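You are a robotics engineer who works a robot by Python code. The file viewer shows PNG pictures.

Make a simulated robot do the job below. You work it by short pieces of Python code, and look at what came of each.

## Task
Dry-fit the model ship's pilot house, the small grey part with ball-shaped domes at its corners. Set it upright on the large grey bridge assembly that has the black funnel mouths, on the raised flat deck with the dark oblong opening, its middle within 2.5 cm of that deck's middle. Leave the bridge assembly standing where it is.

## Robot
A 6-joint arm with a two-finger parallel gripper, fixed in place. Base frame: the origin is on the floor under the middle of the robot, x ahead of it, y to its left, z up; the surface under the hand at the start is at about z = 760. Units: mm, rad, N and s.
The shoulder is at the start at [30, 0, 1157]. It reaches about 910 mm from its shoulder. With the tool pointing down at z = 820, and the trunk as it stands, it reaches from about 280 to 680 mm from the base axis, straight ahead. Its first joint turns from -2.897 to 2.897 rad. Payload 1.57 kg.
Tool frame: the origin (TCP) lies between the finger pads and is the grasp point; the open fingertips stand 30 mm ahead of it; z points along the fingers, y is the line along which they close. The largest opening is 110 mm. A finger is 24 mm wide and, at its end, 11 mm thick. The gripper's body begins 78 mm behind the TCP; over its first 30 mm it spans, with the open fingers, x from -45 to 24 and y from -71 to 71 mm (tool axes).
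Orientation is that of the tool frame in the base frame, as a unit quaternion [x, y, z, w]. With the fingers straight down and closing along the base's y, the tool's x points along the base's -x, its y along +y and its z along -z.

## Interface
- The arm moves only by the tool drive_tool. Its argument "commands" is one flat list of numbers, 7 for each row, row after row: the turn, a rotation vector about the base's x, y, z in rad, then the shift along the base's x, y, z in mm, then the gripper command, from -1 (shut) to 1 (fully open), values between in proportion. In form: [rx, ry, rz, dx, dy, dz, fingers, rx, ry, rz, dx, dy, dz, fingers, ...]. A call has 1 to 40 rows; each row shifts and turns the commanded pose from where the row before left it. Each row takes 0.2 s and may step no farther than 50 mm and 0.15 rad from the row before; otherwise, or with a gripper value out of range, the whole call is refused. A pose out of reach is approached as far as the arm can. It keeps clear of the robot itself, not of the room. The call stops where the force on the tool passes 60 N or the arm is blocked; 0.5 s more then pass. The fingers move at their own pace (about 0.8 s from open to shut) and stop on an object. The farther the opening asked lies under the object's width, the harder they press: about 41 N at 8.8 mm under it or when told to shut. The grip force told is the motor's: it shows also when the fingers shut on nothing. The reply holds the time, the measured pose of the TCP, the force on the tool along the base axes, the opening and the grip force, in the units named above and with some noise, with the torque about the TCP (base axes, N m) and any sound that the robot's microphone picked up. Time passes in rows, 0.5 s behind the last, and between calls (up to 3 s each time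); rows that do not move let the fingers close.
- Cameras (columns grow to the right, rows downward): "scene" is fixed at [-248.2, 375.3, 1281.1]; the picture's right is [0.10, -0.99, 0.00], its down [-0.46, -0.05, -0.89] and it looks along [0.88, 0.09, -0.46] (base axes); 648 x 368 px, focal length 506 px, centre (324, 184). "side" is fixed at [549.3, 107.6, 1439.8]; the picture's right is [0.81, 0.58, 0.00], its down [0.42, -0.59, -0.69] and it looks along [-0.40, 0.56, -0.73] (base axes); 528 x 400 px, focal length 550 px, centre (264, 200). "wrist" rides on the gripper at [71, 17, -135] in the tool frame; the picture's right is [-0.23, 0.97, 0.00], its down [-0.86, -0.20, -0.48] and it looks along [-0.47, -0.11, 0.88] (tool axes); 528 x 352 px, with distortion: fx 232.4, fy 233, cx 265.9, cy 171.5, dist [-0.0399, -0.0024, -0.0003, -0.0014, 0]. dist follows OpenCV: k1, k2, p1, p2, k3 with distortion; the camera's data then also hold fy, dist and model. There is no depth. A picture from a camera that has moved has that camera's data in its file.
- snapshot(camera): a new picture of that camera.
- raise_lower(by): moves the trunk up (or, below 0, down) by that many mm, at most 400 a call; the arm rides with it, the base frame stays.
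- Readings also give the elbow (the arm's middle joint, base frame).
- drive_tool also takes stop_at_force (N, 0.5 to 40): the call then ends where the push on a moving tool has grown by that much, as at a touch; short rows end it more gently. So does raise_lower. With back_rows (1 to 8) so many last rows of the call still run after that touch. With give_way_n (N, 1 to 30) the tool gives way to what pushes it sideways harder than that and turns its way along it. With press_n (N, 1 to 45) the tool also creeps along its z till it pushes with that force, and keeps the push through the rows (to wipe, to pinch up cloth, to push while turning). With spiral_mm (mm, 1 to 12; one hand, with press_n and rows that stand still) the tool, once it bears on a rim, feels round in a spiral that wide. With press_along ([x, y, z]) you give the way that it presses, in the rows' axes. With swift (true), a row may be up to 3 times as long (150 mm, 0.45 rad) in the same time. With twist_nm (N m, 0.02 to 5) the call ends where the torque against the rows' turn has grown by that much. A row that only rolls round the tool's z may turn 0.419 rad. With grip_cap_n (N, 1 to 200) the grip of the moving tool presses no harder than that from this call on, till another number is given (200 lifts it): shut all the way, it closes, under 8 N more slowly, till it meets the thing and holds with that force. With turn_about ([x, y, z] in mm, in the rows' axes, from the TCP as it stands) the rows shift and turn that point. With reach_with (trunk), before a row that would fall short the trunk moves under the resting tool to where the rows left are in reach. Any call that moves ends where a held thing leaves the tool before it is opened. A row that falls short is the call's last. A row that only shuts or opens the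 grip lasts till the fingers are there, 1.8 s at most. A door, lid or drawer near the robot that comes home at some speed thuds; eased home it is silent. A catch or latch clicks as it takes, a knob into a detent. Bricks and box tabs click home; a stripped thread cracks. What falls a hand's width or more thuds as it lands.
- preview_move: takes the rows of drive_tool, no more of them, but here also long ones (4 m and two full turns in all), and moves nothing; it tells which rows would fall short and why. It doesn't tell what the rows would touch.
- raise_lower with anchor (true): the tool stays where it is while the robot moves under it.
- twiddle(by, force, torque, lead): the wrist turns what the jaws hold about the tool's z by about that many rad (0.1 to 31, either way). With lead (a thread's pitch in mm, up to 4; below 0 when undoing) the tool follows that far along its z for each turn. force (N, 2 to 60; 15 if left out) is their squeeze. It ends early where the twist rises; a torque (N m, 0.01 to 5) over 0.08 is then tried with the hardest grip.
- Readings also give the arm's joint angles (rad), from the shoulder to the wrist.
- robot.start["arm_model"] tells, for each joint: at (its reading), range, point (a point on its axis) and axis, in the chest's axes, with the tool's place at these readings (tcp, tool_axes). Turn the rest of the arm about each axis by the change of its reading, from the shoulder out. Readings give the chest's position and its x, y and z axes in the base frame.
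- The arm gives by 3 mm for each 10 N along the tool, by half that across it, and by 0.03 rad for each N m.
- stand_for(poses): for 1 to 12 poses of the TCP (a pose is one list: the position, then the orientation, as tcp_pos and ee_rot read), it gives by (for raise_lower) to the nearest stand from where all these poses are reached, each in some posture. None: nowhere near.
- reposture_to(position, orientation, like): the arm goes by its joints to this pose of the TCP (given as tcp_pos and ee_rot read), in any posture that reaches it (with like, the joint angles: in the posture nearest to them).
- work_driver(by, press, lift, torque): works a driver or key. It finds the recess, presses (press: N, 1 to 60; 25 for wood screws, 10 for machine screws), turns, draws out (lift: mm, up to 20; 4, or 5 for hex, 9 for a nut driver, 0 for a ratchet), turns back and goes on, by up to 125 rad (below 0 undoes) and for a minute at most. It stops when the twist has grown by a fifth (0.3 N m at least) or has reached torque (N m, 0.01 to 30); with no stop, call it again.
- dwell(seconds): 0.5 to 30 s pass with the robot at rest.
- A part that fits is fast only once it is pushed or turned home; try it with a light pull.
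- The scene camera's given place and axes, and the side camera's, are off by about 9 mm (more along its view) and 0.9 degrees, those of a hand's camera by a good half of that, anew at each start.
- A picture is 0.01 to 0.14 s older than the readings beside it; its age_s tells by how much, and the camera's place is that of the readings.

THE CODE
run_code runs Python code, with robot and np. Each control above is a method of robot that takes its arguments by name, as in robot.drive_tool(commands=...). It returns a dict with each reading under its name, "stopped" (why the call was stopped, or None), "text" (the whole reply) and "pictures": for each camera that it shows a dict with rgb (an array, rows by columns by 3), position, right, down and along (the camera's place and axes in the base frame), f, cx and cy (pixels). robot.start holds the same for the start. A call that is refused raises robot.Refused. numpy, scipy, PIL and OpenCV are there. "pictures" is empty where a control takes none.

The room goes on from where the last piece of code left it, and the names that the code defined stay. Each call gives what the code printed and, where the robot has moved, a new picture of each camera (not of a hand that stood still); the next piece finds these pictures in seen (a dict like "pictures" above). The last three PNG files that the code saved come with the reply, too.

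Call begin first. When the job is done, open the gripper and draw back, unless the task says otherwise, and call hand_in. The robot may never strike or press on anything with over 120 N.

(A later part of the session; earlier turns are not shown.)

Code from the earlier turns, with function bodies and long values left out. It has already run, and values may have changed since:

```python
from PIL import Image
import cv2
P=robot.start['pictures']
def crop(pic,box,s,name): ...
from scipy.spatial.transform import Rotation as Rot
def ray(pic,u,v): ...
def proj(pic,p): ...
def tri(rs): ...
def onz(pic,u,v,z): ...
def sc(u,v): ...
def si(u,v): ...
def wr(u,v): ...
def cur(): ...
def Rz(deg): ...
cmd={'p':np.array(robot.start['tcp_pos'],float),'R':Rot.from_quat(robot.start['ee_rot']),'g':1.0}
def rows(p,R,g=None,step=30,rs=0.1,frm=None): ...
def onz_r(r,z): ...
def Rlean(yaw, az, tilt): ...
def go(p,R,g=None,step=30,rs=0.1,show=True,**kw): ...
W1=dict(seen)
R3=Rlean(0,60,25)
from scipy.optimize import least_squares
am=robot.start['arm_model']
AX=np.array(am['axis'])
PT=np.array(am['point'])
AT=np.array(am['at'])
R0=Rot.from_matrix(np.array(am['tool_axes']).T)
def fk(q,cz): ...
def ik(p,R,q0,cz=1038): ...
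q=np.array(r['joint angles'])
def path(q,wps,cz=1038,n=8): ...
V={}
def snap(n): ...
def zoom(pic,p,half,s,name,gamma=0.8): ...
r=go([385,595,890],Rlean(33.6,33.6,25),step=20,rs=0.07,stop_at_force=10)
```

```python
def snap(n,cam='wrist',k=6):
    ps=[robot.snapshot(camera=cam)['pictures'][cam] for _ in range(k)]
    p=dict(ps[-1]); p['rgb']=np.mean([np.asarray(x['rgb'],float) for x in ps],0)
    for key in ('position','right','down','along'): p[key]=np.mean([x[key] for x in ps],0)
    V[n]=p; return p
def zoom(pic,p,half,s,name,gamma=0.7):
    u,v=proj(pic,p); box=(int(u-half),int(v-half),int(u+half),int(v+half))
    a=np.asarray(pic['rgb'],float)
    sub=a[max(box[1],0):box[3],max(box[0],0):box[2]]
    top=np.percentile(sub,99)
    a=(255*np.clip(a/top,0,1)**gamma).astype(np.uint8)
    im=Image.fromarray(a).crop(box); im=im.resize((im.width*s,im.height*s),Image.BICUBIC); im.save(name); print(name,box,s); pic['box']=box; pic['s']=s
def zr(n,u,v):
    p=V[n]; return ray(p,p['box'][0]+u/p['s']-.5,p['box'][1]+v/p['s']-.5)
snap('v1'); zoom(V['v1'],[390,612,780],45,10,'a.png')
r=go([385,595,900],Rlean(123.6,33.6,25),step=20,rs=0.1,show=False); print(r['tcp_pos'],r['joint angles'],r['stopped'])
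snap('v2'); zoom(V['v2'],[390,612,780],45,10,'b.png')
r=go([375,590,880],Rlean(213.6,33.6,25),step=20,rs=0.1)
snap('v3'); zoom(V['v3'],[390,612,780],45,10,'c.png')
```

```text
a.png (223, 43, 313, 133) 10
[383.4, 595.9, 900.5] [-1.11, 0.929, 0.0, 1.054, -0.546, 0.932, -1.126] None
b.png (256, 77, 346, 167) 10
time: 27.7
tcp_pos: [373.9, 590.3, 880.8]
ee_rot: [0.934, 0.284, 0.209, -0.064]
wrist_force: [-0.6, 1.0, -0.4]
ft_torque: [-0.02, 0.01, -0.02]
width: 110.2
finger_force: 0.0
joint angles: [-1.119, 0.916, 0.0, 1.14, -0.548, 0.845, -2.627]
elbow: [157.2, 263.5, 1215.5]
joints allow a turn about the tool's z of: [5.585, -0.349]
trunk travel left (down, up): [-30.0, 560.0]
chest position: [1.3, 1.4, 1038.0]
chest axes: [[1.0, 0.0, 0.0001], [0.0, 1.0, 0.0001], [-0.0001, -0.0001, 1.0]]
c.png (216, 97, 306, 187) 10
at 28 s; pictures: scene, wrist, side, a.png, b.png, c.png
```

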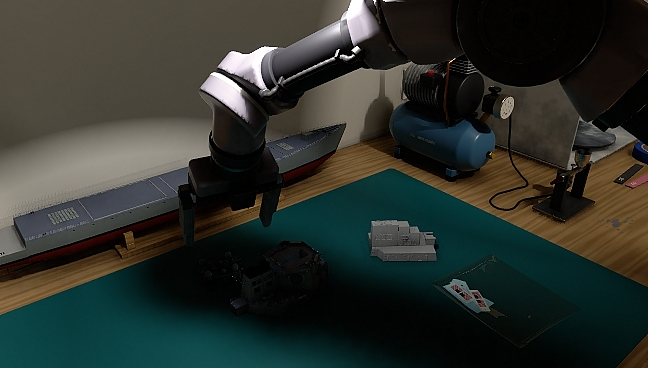

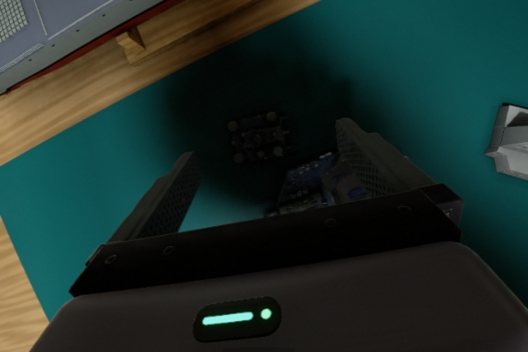

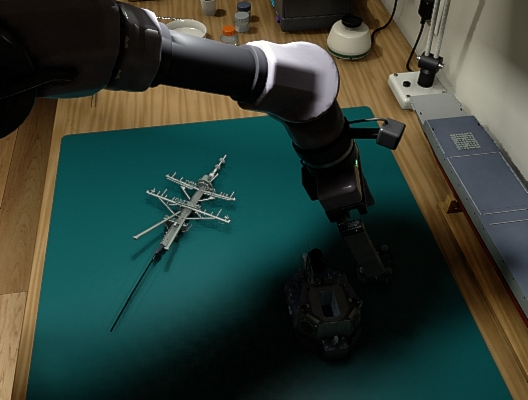

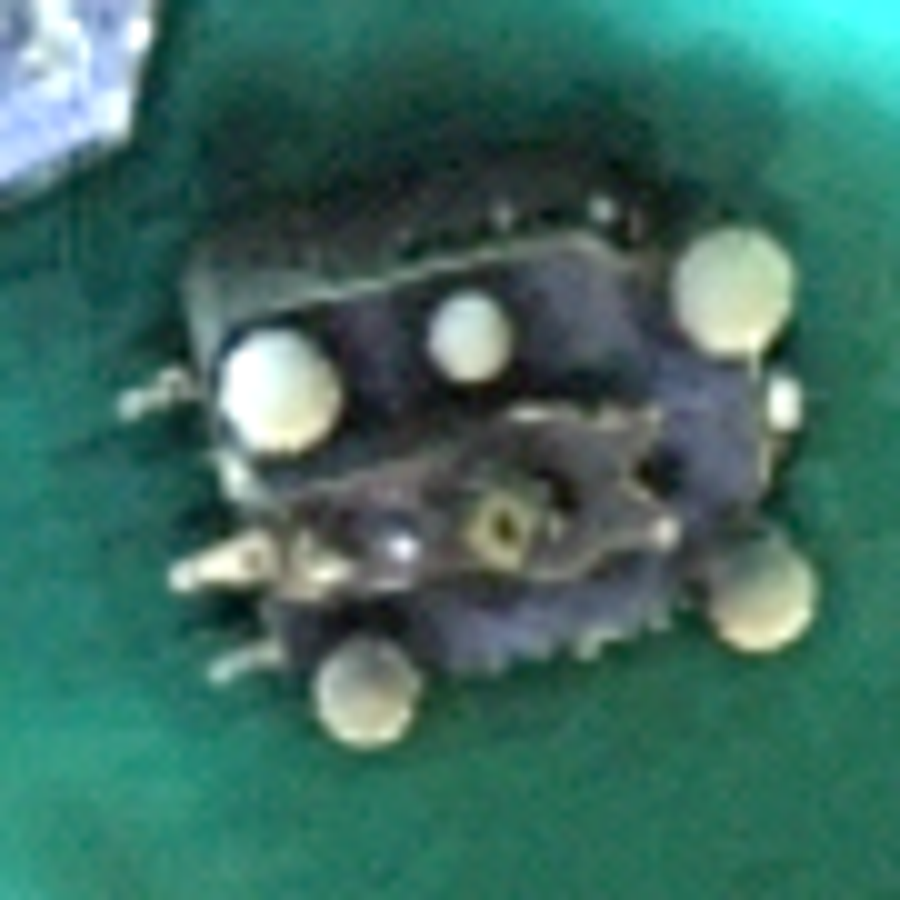

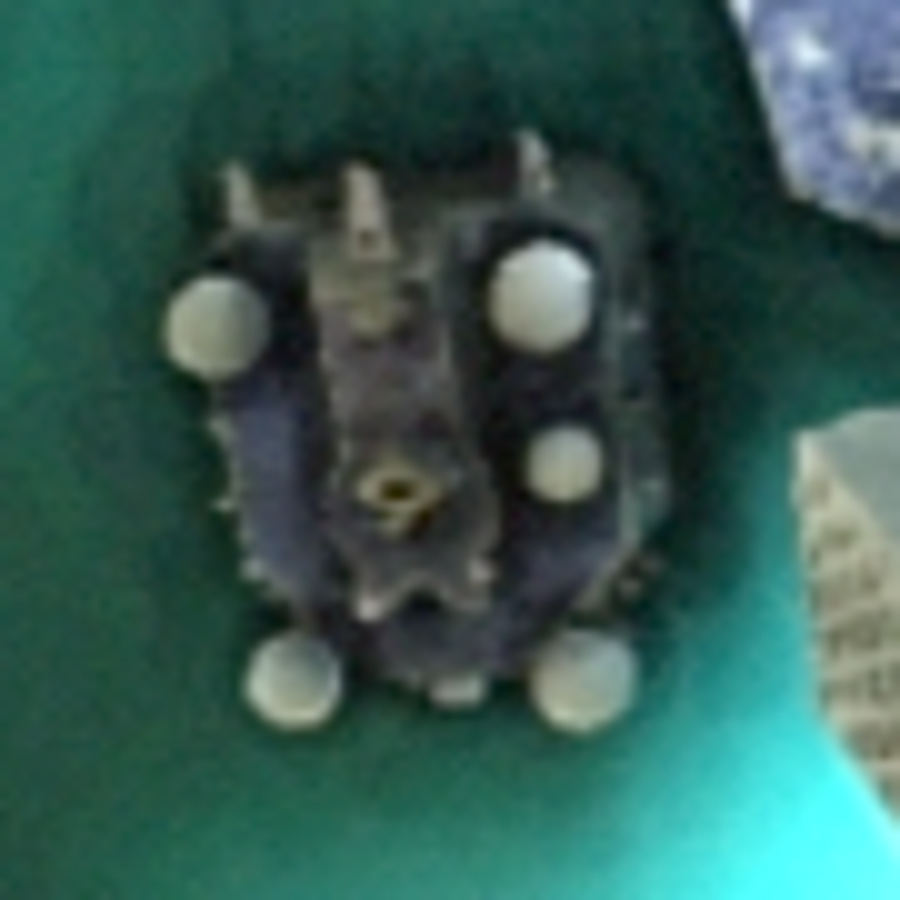

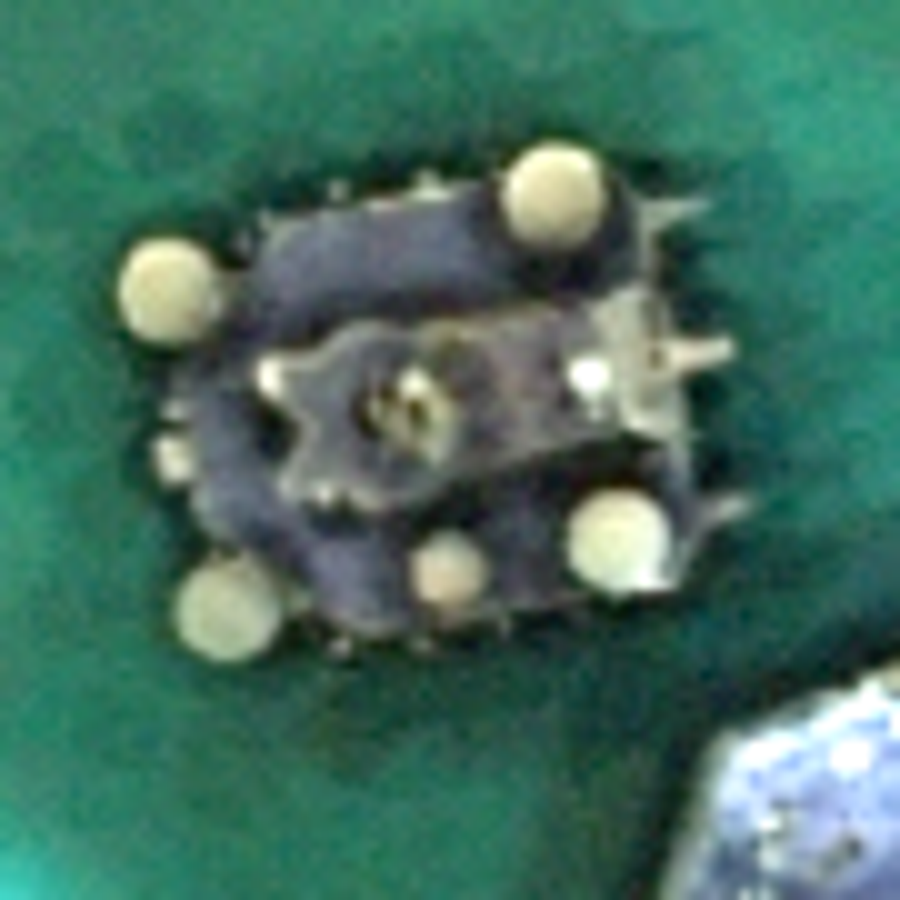

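```python
V['v0']['box']=(195,35);V['v0']['s']=6
V['w0']=dict(P['wrist'],box=(370,85),s=6);V['sc']=dict(P['scene'],box=(185,225),s=6);V['si']=dict(P['side'],box=(270,225),s=6)
kind={'sc':1,'si':2}
OBS={'v1':dict(d1=(735,290),d2=(280,392),d3=(762,597),d4=(366,692),sm=(470,337),cn=(122,405),cm=(175,577),cf=(213,675),bx=(785,402),sq=(505,527),an=(222,335)),
'v2':dict(d1=(584,681),d2=(542,297),d3=(294,682),d4=(217,329),sm=(563,463),cn=(528,133),cm=(355,165),cf=(233,163),bx=(458,690),sq=(397,490)),
'v3':dict(d1=(228,609),d2=(619,540),d3=(170,291),d4=(554,196),sm=(448,570),cn=(748,503),cm=(735,348),cf=(708,205),bx=(173,458),sq=(408,412)),
'v0':dict(d1=(800,290),d2=(672,437),d3=(864,386),d4=(747,524),sm=(723,372),f1=(558,298),f2=(496,404),a1=(625,137),a2=(673,171),ha=(388,553),hb=(300,703),k1=(503,58),k2=(583,108)),
'w0':dict(d1=(693,302),d2=(540,410),d3=(738,393),d4=(592,496),sm=(601,363),f1=(512,292),f2=(436,367),a1=(607,178),a2=(636,207),k1=(475,100),k2=(530,141)),
'sc':dict(d1=(140,292),d2=(302,248),d3=(103,220),d4=(258,177),sm=(232,273),f1=(400,268),f2=(476,236),ha=(595,215),hb=(718,160),k1=(308,490),k2=(272,460)),
'si':dict(d1=(548,130),d2=(555,270),d3=(686,135),d4=(712,275),sm=(553,212),f1=(277,173),f2=(298,247),ha=(336,394),hb=(373,549),a1=(225,78),a2=(273,72))}
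del OBS['v1']['an']
def corr(pic,x):
    M=np.array([pic['right'],pic['down'],pic['along']],float).T
    M2=M@Rot.from_rotvec(x[3:]).as_matrix()
    return dict(pic,position=np.array(pic['position'])+M@x[:3],right=M2[:,0],down=M2[:,1],along=M2[:,2])
def px(n,uv): p=V[n]; return np.array([p['box'][0]+uv[0]/p['s']-.5,p['box'][1]+uv[1]/p['s']-.5])
def BA():
    global C,X
    names=sorted({k for o in OBS.values() for k in o if sum(k in oo for oo in OBS.values())>1})
    X0=np.array([tri([zr(n,*o[k]) for n,o in OBS.items() if k in o])[0] for k in names])
    def f(x):
        C=x[:18].reshape(3,6);XX=x[18:].reshape(-1,3);res=[]
        for n,o in OBS.items():
            pc=corr(V[n],C[kind.get(n,0)])
            for k,uv in o.items():
                if k in names: res+=list((proj(pc,XX[names.index(k)])-px(n,uv))/0.5)
        for i,s in enumerate((0.6,1,1)): res+=list(C[i,:3]/(6*s))+list(C[i,3:]/(0.011*s))
        return np.array(res)
    s=least_squares(f,np.r_[np.zeros(18),X0.ravel()],x_scale='jac')
    C=s.x[:18].reshape(3,6);X=dict(zip(names,s.x[18:].reshape(-1,3)))
    print('rms px',np.sqrt(np.mean(s.fun[:-18]**2))*.5); print(C[:,:3],np.degrees(C[:,3:]))
    for k in X: print(k,X[k])
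BA()
def cz(n,u,v,z): return onz(corr(V[n],C[kind.get(n,0)]),*px(n,(u,v)),z)
ax=(X['d1']+X['d3']-X['d2']-X['d4']); print('axis',np.degrees(np.arctan2(ax[1],ax[0])))
w=X['d3']-X['d1']+X['d4']-X['d2']; print('across',np.degrees(np.arctan2(w[1],w[0])))
```

```text
rms px 0.3616991856329263
[[ 0.9  0.3 -3.2]
 [-2.4  8.6  1.6]
 [ 0.1 -2.9 -1.9]] [[-0.4 -0.2 -0. ]
 [-0.1 -0.2  0.3]
 [ 0.2  0.2 -0.3]]
a1 [304.1 564.4 824.2]
a2 [312.6 573.2 823.8]
bx [376.8 643.1 775.2]
cf [425.  596.5 777.6]
cm [411.2 588.1 782.2]
cn [396.8 579.4 776.2]
d1 [364.  629.4 782.8]
d2 [387.3 591.7 782.8]
d3 [394.1 648.  783.3]
d4 [419.1 612.2 782.5]
f1 [328.8 548.3 822.3]
f2 [344.5 532.8 821.8]
ha [370.7 508.3 812.3]
hb [398.  480.9 810.5]
k1 [297.3 565.1 778.6]
k2 [310.9 580.5 777.4]
sm [377.4 608.1 780.9]
sq [392.  617.2 787.2]
axis 123.33458370043037
across 32.32327224423119
at 28 s; pictures: none, as the robot has not moved
```

```python
def cp(n): return corr(V[n],C[kind.get(n,0)])
def projN(pic,Pn):
    q=Pn-pic['position']; x=q@pic['right']/(q@pic['along']); y=q@pic['down']/(q@pic['along'])
    if 'dist' in pic:
        k1,k2,p1,p2,k3=pic['dist']; r2=x*x+y*y; g=1+k1*r2+k2*r2*r2
        xd=x*g+2*p1*x*y+p2*(r2+2*x*x); yd=y*g+p1*(r2+2*y*y)+2*p2*x*y
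        return pic['f']*xd+pic['cx'],pic['fy']*yd+pic['cy']
    return pic['f']*x+pic['cx'],pic['f']*y+pic['cy']
def ortho(pic,c,az,z,half=50,s=8,gamma=.7,grid=10):
    a=np.radians(az);U=np.array([np.cos(a),np.sin(a),0]);Wv=np.array([np.sin(a),-np.cos(a),0])
    g=(np.arange(2*half*s)+.5)/s-half
    Pn=np.array([c[0],c[1],z])+g[None,:,None]*Wv-g[:,None,None]*U
    mx,my=projN(pic,Pn)
    im=cv2.remap(np.asarray(pic['rgb'],np.float32),mx.astype(np.float32),my.astype(np.float32),cv2.INTER_CUBIC)
    h=im.shape[0]//4
    im=(255*np.clip(im/np.percentile(im[h:-h,h:-h],99.5),0,1)**gamma).astype(np.uint8).copy()
    for i in range(-(half//grid)*grid,half+1,grid):
        for j in range(-(half//grid)*grid,half+1,grid):
            cv2.circle(im,(int((i+half)*s),int((j+half)*s)),4 if i==j==0 else 1,(255,0,0),-1)
    return im
pc=(X['d1']+X['d2']+X['d3']+X['d4'])/4; print(pc)
Image.fromarray(np.hstack([ortho(cp('v3'),pc,123,776,s=7),ortho(cp('v1'),pc,123,760,s=7)])).save('a.png')
Image.fromarray(np.hstack([ortho(cp('v0'),pc,123,760,s=7),ortho(cp('sc'),pc,123,760,s=7)])).save('b.png')
dc=(X['ha']+X['hb'])/2; print(dc)
Image.fromarray(np.hstack([ortho(cp('v1'),dc,135,811,half=70,s=5),ortho(cp('si'),dc,135,811,half=70,s=5)])).save('c.png')
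```

```text
[391.1 620.3 782.8]
[384.3 494.6 811.4]
at 28 s; pictures: a.png, b.png, c.png
```

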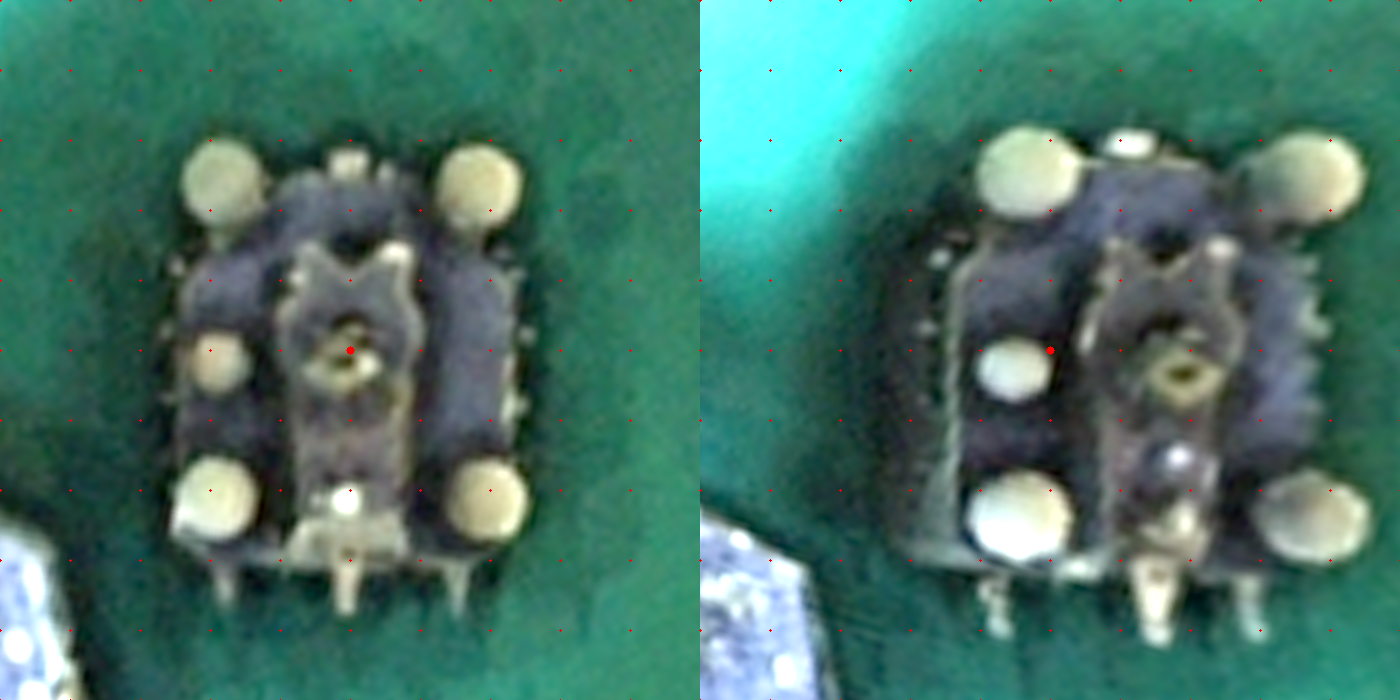

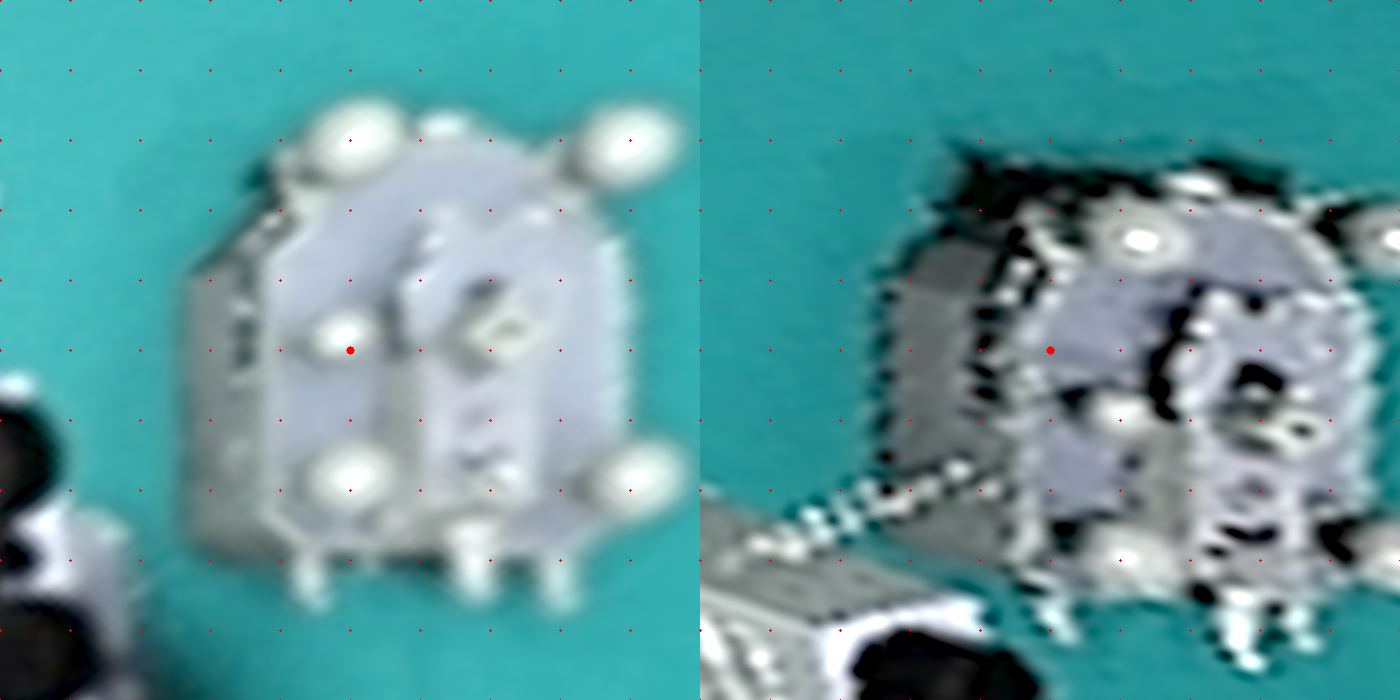

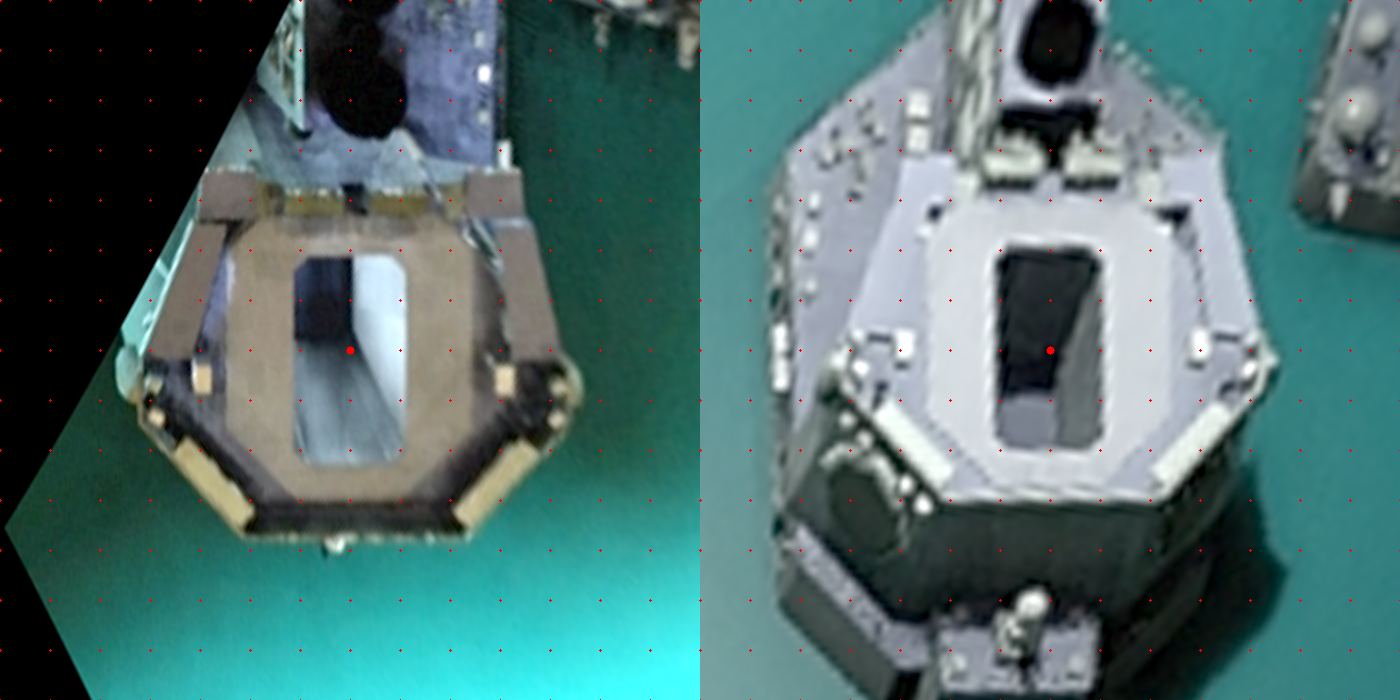

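```python
def Rg(az,t,roll=0):
    # camera on top; the fingers lean toward az by t; roll tips them to the right of az
    R=Rlean(az-180,az,t)
    return R*Rot.from_rotvec([np.radians(-roll),0,0])
print(Rg(123,35,5).as_matrix().round(2).tolist())
r=go([370,570,905],Rlean(213.6,33.6,25),show=False)
r=robot.raise_lower(by=-30,anchor=True); print(r['text'])
q=np.array(r['joint angles']); czz=r['chest position'][2]
pc3=np.array([pc[0],pc[1],769.])
for az,t,roll in [(123,40,0),(118,35,0),(118,40,0),(115,35,0),(113,35,0),(117,35,2),(117,35,3),(111,33,0)]:
    R=Rg(az,t,roll); z=R.apply([0,0,1]); wristp=pc3-273*z
    print(az,t,roll,np.linalg.norm(wristp-[31,1,czz]).round(1), np.linalg.norm(np.array([387.5,491.5,820])-273*(Rot.from_rotvec([0,0,np.radians(315-az)])*R).apply([0,0,1])-[31,1,czz+30]).round(1))
path(q,[([370,560,905],Rlean(123.6,50,25)),([370,560,905],Rlean(33.6,70,25)),([390,570,905],Rg(117,35))],cz=czz)
```

```text
[[-0.45, 0.86, -0.24], [0.69, 0.5, 0.53], [0.57, 0.07, -0.82]]
time: 29.6
tcp_pos: [369.9, 569.3, 906.6]
ee_rot: [0.934, 0.283, 0.208, -0.064]
wrist_force: [-1.1, -0.3, 0.0]
ft_torque: [0.01, 0.0, 0.0]
width: 110.2
finger_force: 0.1
joint angles: [-1.112, 0.782, 0.0, 1.216, -0.545, 0.909, -2.681]
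elbow: [151.5, 242.1, 1224.1]
trunk travel left (down, up): [0.0, 590.0]
chest position: [0.4, 0.1, 1006.8]
chest axes: [[1.0, 0.0, 0.0], [0.0, 1.0, 0.0], [0.0, 0.0, 1.0]]
123 40 0 656.8 657.1
118 35 0 647.8 649.6
118 40 0 642.1 657.1
115 35 0 640.2 649.6
113 35 0 635.2 649.6
117 35 2 636.4 658.3
117 35 3 632.0 662.7
111 33 0 633.9 646.6
[370, 560, 905] [-1.05  0.72  0.    1.33 -0.32  0.77 -1.22] 0.0 elbow [ 156.9  222.5 1239.6] wrist [ 304.   481.3 1125.2]
[370, 560, 905] [-0.99  0.73  0.    1.32 -0.05  0.78  0.1 ] 0.0 elbow [ 171.2  214.4 1238.9] wrist [ 334.8  463.5 1125.2]
[390, 570, 905] [-0.81  0.96  0.    0.94  0.29  1.3   1.29] 0.0 elbow [ 239.   220.1 1173.5] wrist [ 453.3  445.9 1104.1]
at 30 s; pictures: scene, wrist, side
```

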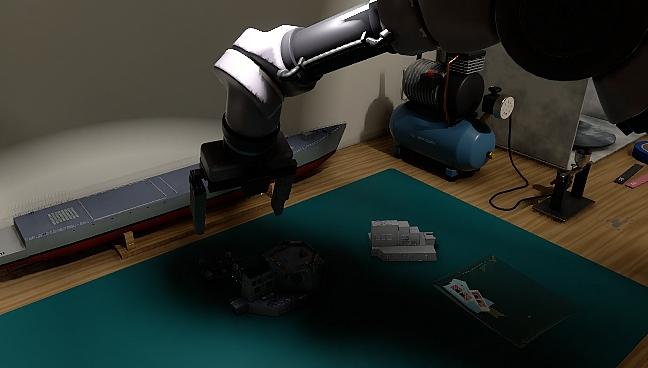

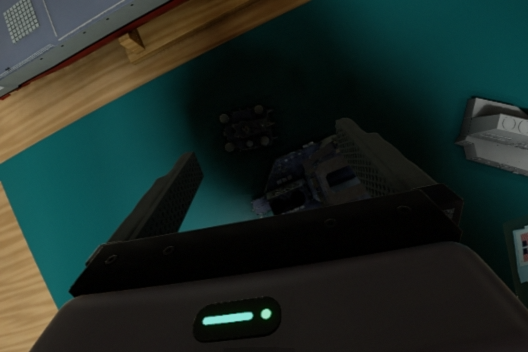

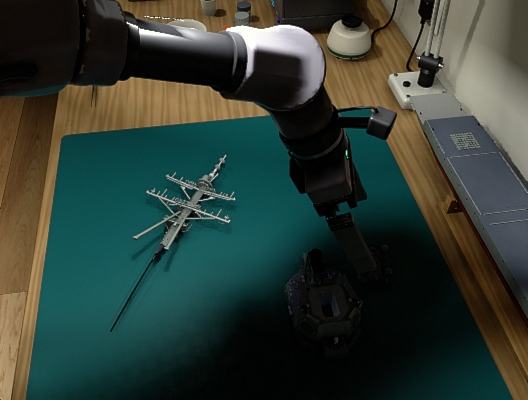

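```python
for p,R in [([370,560,905],Rlean(123.6,50,25)),([370,560,905],Rlean(33.6,70,25)),([390,570,900],Rg(117,35))]:
    r=go(p,R,rs=0.1,show=False); print(r['tcp_pos'],r['joint angles'],r['stopped'])
for az,t,roll in [(123,35,0),(121,35,0),(119,35,0),(117,35,0),(115,35,0),(113,35,0),(123,40,0),(120,38,0),(118,38,0)]:
    R=Rg(az,t,roll); z=R.apply([0,0,1]); p=pc3-30*z
    print(az,t,roll,np.linalg.norm(pc3-273*z-[31,1,czz]).round(1),robot.preview_move(commands=rows(p,R))['text'])
for t in (30,33,35,38):
    R=Rg(315,t); p=np.array([387.5,491.5,820])-30*R.apply([0,0,1])
    print(t,robot.stand_for(poses=[[*p,*R.as_quat()]])['text'])
```

```text
[368.7, 558.7, 908.3] [-1.054, 0.728, 0.0, 1.312, -0.326, 0.791, -1.227] None
[368.6, 558.2, 908.2] [-0.988, 0.728, 0.0, 1.314, -0.045, 0.794, 0.093] None
[390.0, 570.0, 901.4] [-0.81, 0.967, 0.0, 0.949, 0.298, 1.288, 1.276] None
123 35 0 660.9 every row is in reach
121 35 0 655.6 every row is in reach
119 35 0 650.4 every row is in reach
117 35 0 645.3 every row is in reach
115 35 0 640.2 every row is in reach
113 35 0 635.2 every row is in reach
123 40 0 656.8 every row is in reach
120 38 0 649.8 every row is in reach
118 38 0 644.2 every row is in reach
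30 by: None
33 by: None
35 by: None
38 by: None
at 42 s; pictures: scene, wrist, side
```

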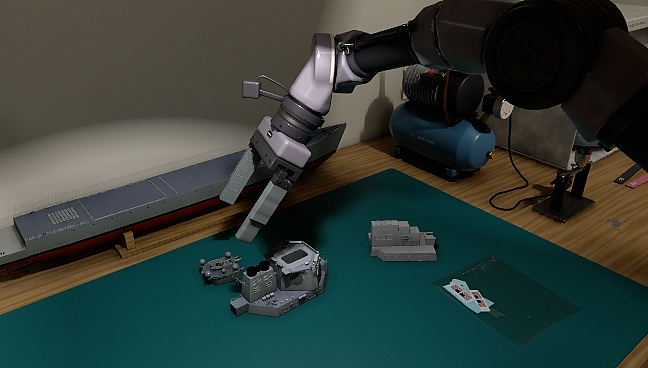

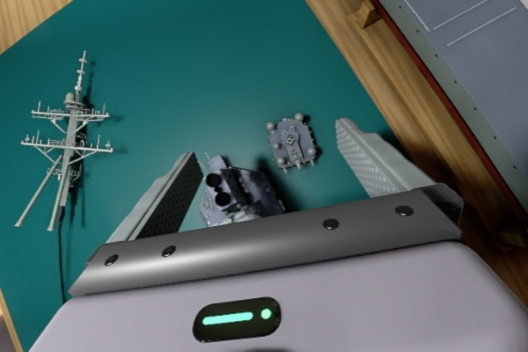

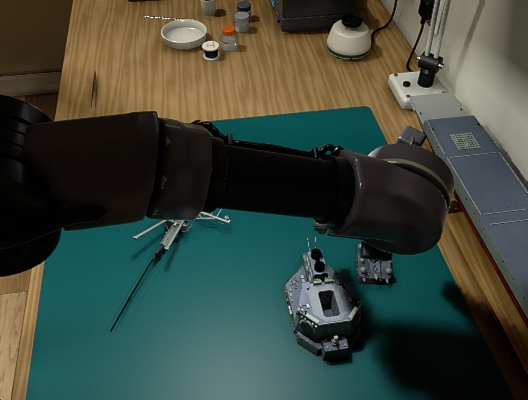

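```python
snap('v4')
RG_=Rg(120,35); zt=RG_.apply([0,0,1])
U=np.array([np.cos(np.radians(123)),np.sin(np.radians(123)),0]); Wv=np.array([U[1],-U[0],0])
T=pc3+1*U-0.3*Wv
Pg=T-30*zt
r=go(Pg-45*zt+[0,0,25],RG_,g=0.2,step=15,show=False)
r=go(Pg-45*zt,RG_,step=8,stop_at_force=4); print(cmd['p'])
snap('v5'); snap('s5','scene',3)
zoom(V['v5'],[391,620,780],80,6,'a.png',gamma=.9); zoom(V['s5'],[391,600,800],70,6,'b.png',gamma=.9); zoom(V['v4'],[391,620,780],45,10,'c.png',gamma=.9)
```

```text
time: 44.4
tcp_pos: [410.3, 582.7, 831.7]
ee_rot: [0.476, 0.825, 0.152, -0.263]
wrist_force: [0.0, 0.6, 0.0]
ft_torque: [-0.02, 0.03, -0.01]
width: 65.9
finger_force: 0.0
joint angles: [-0.794, 1.208, 0.0, 0.681, 0.269, 1.367, 1.211]
elbow: [266.1, 239.8, 1094.8]
joints allow a turn about the tool's z of: [1.745, -4.189]
trunk travel left (down, up): [0.0, 590.0]
chest position: [0.4, 0.1, 1006.8]
chest axes: [[1.0, 0.0, 0.0], [0.0, 1.0, 0.0], [0.0, 0.0, 1.0]]
[411.8 583.7 830.4]
a.png (184, 49, 344, 209) 6
b.png (155, 190, 295, 330) 6
c.png (245, 95, 335, 185) 10
at 44 s; pictures: scene, wrist, side, a.png, b.png, c.png
```

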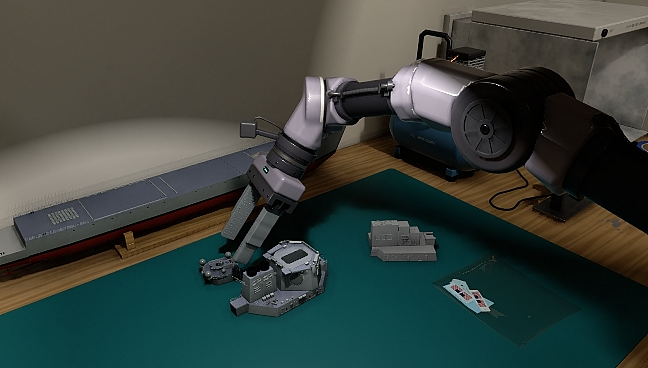

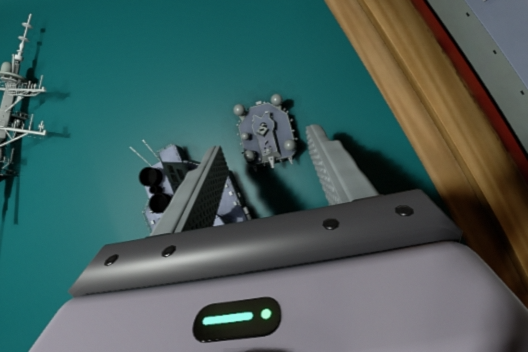

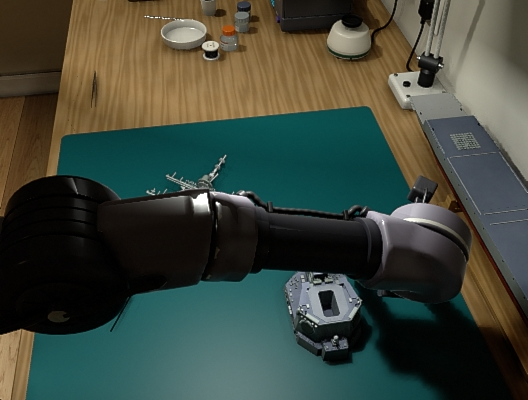

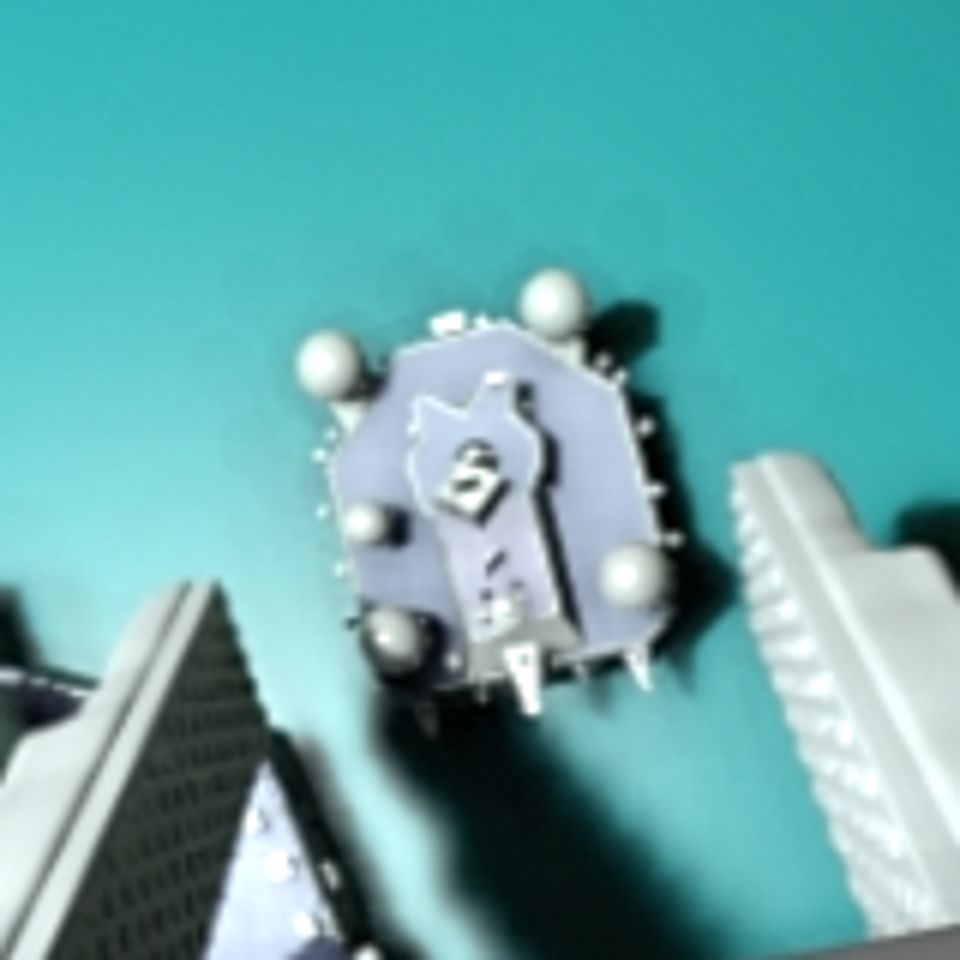

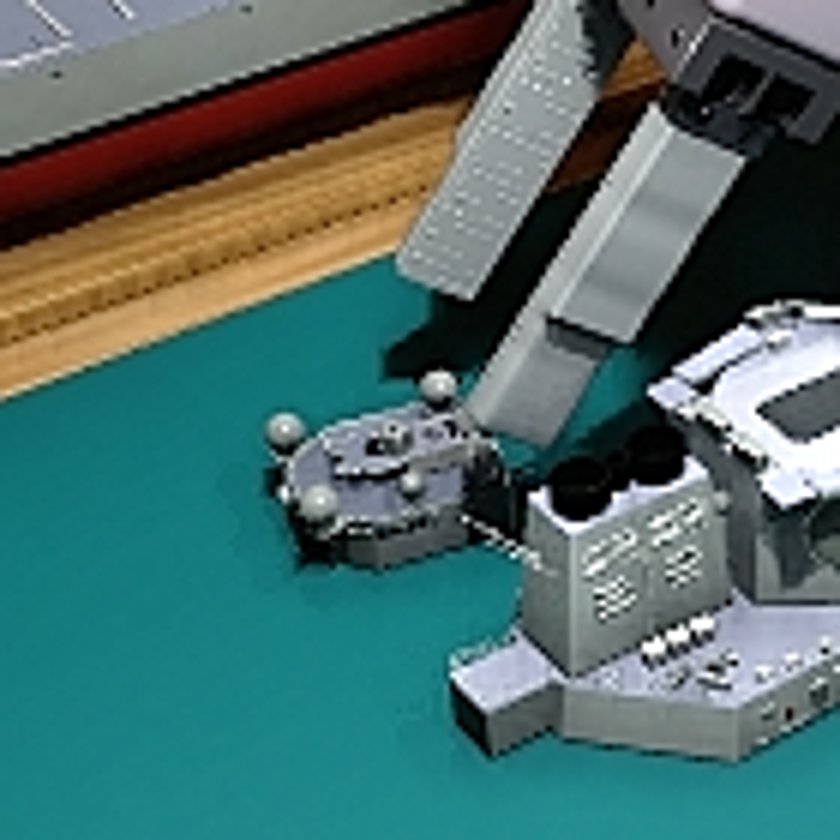

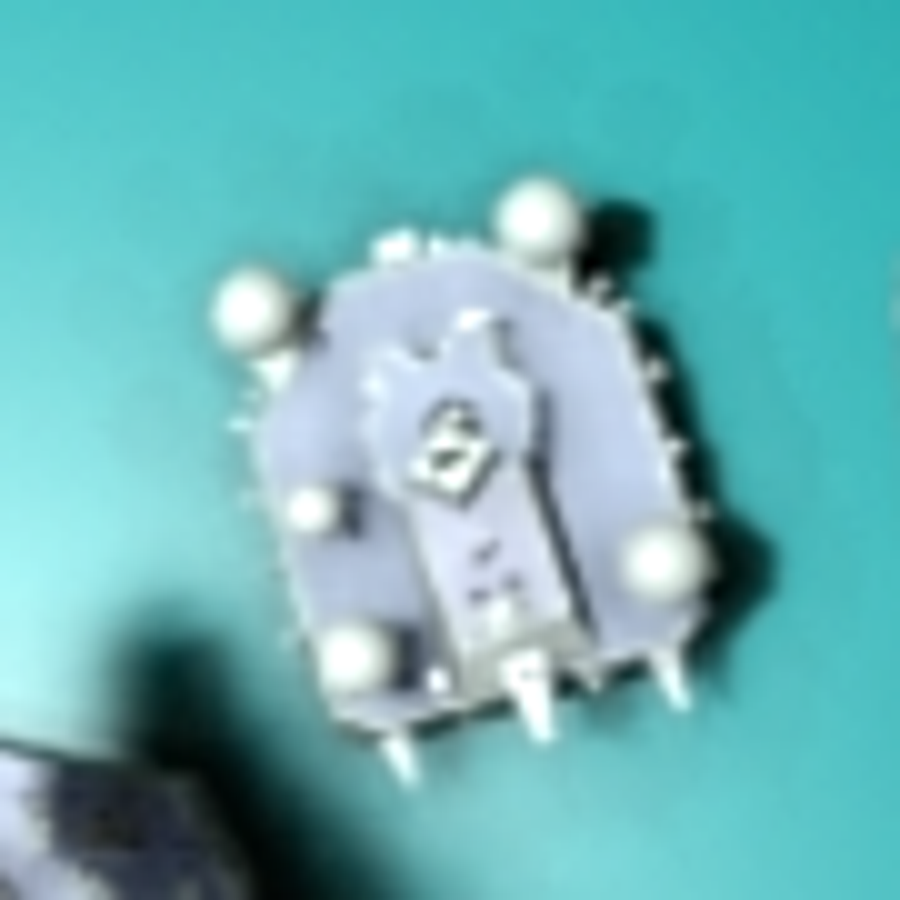

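```python
OBS['v5']=dict(d1=(331,364),d2=(394,638),d3=(554,301),d4=(634,576),sm=(365,524),cm=(530,712),cf=(646,687),bx=(449,323),sq=(472,485))
OBS['v4']=dict(d1=(253,311),d2=(356,656),d3=(538,220),d4=(663,565),sm=(313,510),cn=(410,783),cm=(543,740),cf=(683,707),bx=(395,246),sq=(452,458),bc=(190,775))
OBS['v3']['bc']=(722,738); OBS['v1']['bc']=(130,130); OBS['v2']['bc']=(790,195)
BA()
pc=(X['d1']+X['d2']+X['d3']+X['d4'])/4; print(pc)
ax=(X['d1']+X['d3']-X['d2']-X['d4']); print('axis',np.degrees(np.arctan2(ax[1],ax[0])))
print('bc local',(X['bc']-pc)@U,(X['bc']-pc)@Wv,X['bc'][2])
tp=np.array(r['tcp_pos']);Rm=Rot.from_quat(r['ee_rot'])
for sy in (-33,33):
    for sx in (12,-12):
        p=tp+Rm.apply([sx,sy,30]); print(sx,sy,p,(proj(cp('v5'),p)+.5-V['v5']['box'][:2])*6,(proj(corr(V['s5'],C[1]),p)+.5-V['s5']['box'][:2])*6)
```

```text
rms px 0.3496531465310934
[[ 1.3  0.3 -4.5]
 [-1.6  7.8  1.2]
 [ 0.  -3.4 -2.5]] [[-0.5 -0.3 -0.1]
 [-0.  -0.3  0.3]
 [ 0.2  0.2 -0.4]]
a1 [303.6 563.6 826. ]
a2 [312.1 572.4 825.7]
bc [370.1 572.5 776.5]
bx [376.3 642.7 776.6]
cf [424.9 596.5 778.2]
cm [410.5 587.5 784. ]
cn [396.4 579.1 777.5]
d1 [363.2 628.5 784.7]
d2 [386.8 591.2 784.3]
d3 [393.4 647.4 785. ]
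d4 [418.4 611.5 784.3]
f1 [328.3 547.6 824.1]
f2 [343.9 532.2 823.6]
ha [370.2 507.7 814.1]
hb [397.4 480.4 812.4]
k1 [297.  564.4 780.2]
k2 [310.6 579.8 779.1]
sm [376.6 607.2 783. ]
sq [391.5 616.5 788.6]
[390.5 619.7 784.6]
axis 123.57360506045464
bc local -28.42812182120163 -42.75938650661058 776.5056503137588
12 -33 [368.1 589.7 814.2] [212.2 566.8] [457.9 407.9]
-12 -33 [377.9 572.8 800.3] [267.  722.5] [536.2 433.1]
12 33 [425.3 622.7 814.2] [706.1 458.1] [396.3 278.3]
-12 33 [435.1 605.8 800.3] [733.8 626.3] [470.6 304. ]
at 44 s; pictures: none, as the robot has not moved
```

```python
T=np.array([pc[0],pc[1],769.5])+3*U+0.3*Wv
Pg=T-30*zt
r=go(Pg-18*zt,RG_,g=62/55-1,step=5,stop_at_force=3,show=False); print(r['stopped'],r['tcp_pos'],r['wrist_force'])
if r['stopped'] is None:
    r=go(Pg,RG_,step=3,stop_at_force=3); print(cmd['p'])
snap('v6',k=3); snap('s6','scene',3)
zoom(V['v6'],[391,620,780],80,6,'a.png',gamma=.8); zoom(V['s6'],[391,600,800],70,6,'b.png',gamma=.8)
```

```text
None [403.1, 597.6, 810.5] [0.6, 0.6, -0.6]
time: 48.0
tcp_pos: [397.6, 606.1, 795.5]
ee_rot: [0.476, 0.825, 0.152, -0.264]
wrist_force: [-0.4, -0.1, -1.0]
ft_torque: [-0.01, 0.01, -0.03]
width: 61.6
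finger_force: 0.0
joint angles: [-0.836, 1.316, 0.0, 0.572, 0.278, 1.339, 1.257]
elbow: [257.5, 253.4, 1059.6]
joints allow a turn about the tool's z of: [1.745, -4.189]
trunk travel left (down, up): [0.0, 590.0]
chest position: [0.4, 0.1, 1006.8]
chest axes: [[1.0, 0.0, 0.0], [0.0, 1.0, 0.0], [0.0, 0.0, 1.0]]
[397.7 607.5 794.1]
a.png (184, 70, 344, 230) 6
b.png (155, 190, 295, 330) 6
at 48 s; pictures: scene, wrist, side, a.png, b.png
```

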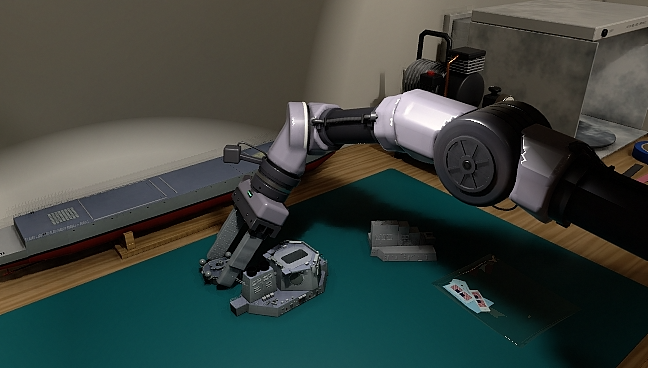

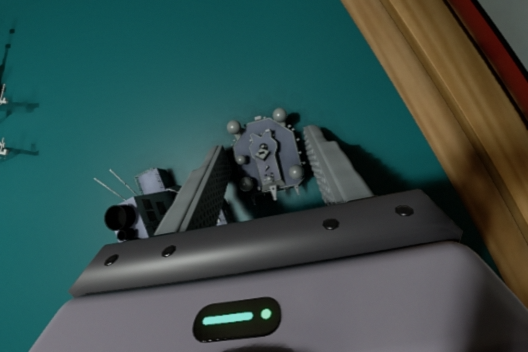

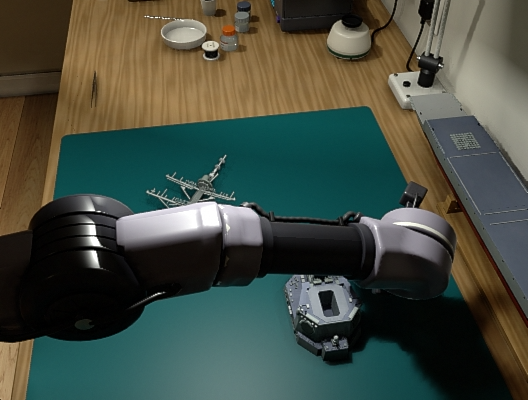

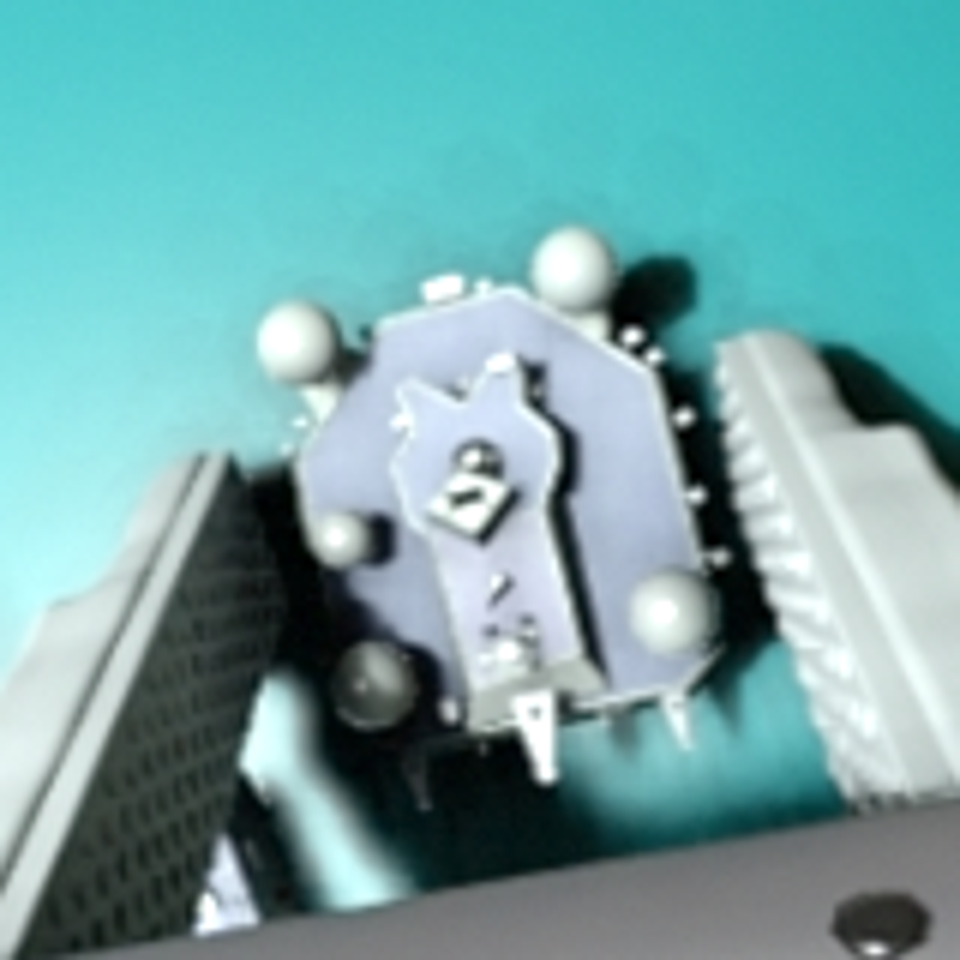

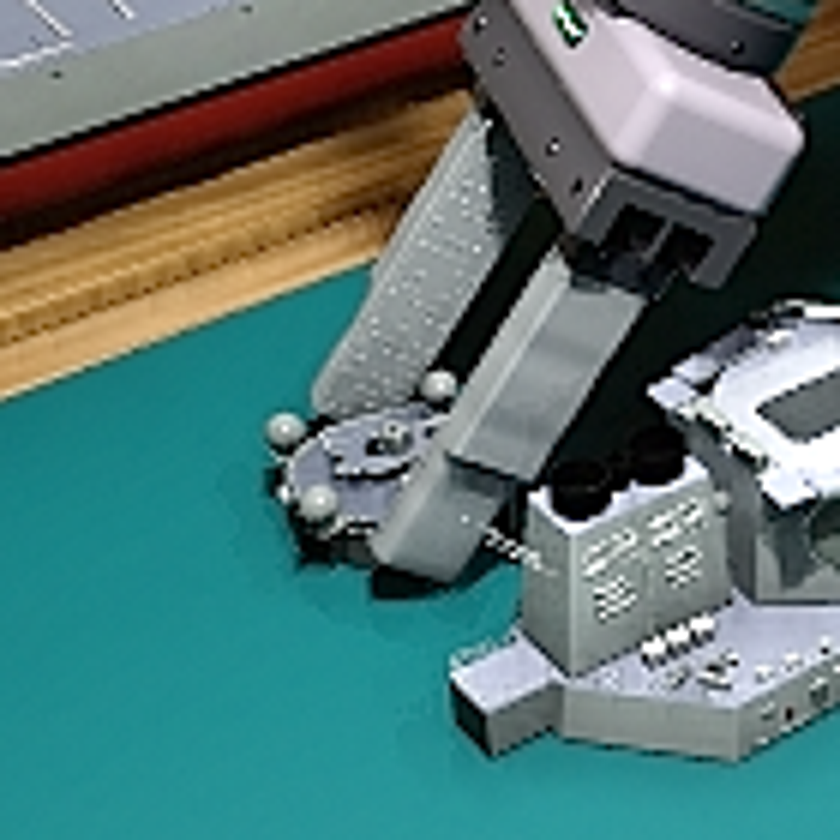

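```python
r=go(Pg+0.6*Wv+[0,0,-1],RG_,step=2,stop_at_force=3,show=False); print(r['stopped'],r['tcp_pos'],r['wrist_force'])
r=robot.drive_tool(commands=[0,0,0,0,0,0,-1]*8,grip_cap_n=10); cmd['g']=-1; print(r['text'])
rgrip=r
snap('v7',k=3); snap('s7','scene',3)
zoom(V['v7'],[391,620,780],80,6,'a.png',gamma=.8); zoom(V['s7'],[391,600,800],70,6,'b.png',gamma=.8)
```

```text
None [397.9, 607.3, 794.7] [-0.2, 1.1, 0.3]
time: 51.5
tcp_pos: [399.0, 606.8, 794.3]
ee_rot: [0.477, 0.825, 0.152, -0.263]
wrist_force: [0.3, 0.4, -0.3]
mean force: [-0.2, 0.16, 0.04]
ft_torque: [-0.02, -0.02, -0.01]
width: 48.1
finger_force: 11.3
joint angles: [-0.836, 1.33, 0.0, 0.546, 0.271, 1.349, 1.26]
elbow: [259.9, 253.3, 1053.8]
joints allow a turn about the tool's z of: [1.745, -4.189]
trunk travel left (down, up): [0.0, 590.0]
chest position: [0.4, 0.1, 1006.8]
chest axes: [[1.0, 0.0, 0.0], [0.0, 1.0, 0.0], [0.0, 0.0, 1.0]]
a.png (182, 73, 342, 233) 6
b.png (155, 190, 295, 330) 6
at 52 s; pictures: scene, wrist, side, a.png, b.png
```

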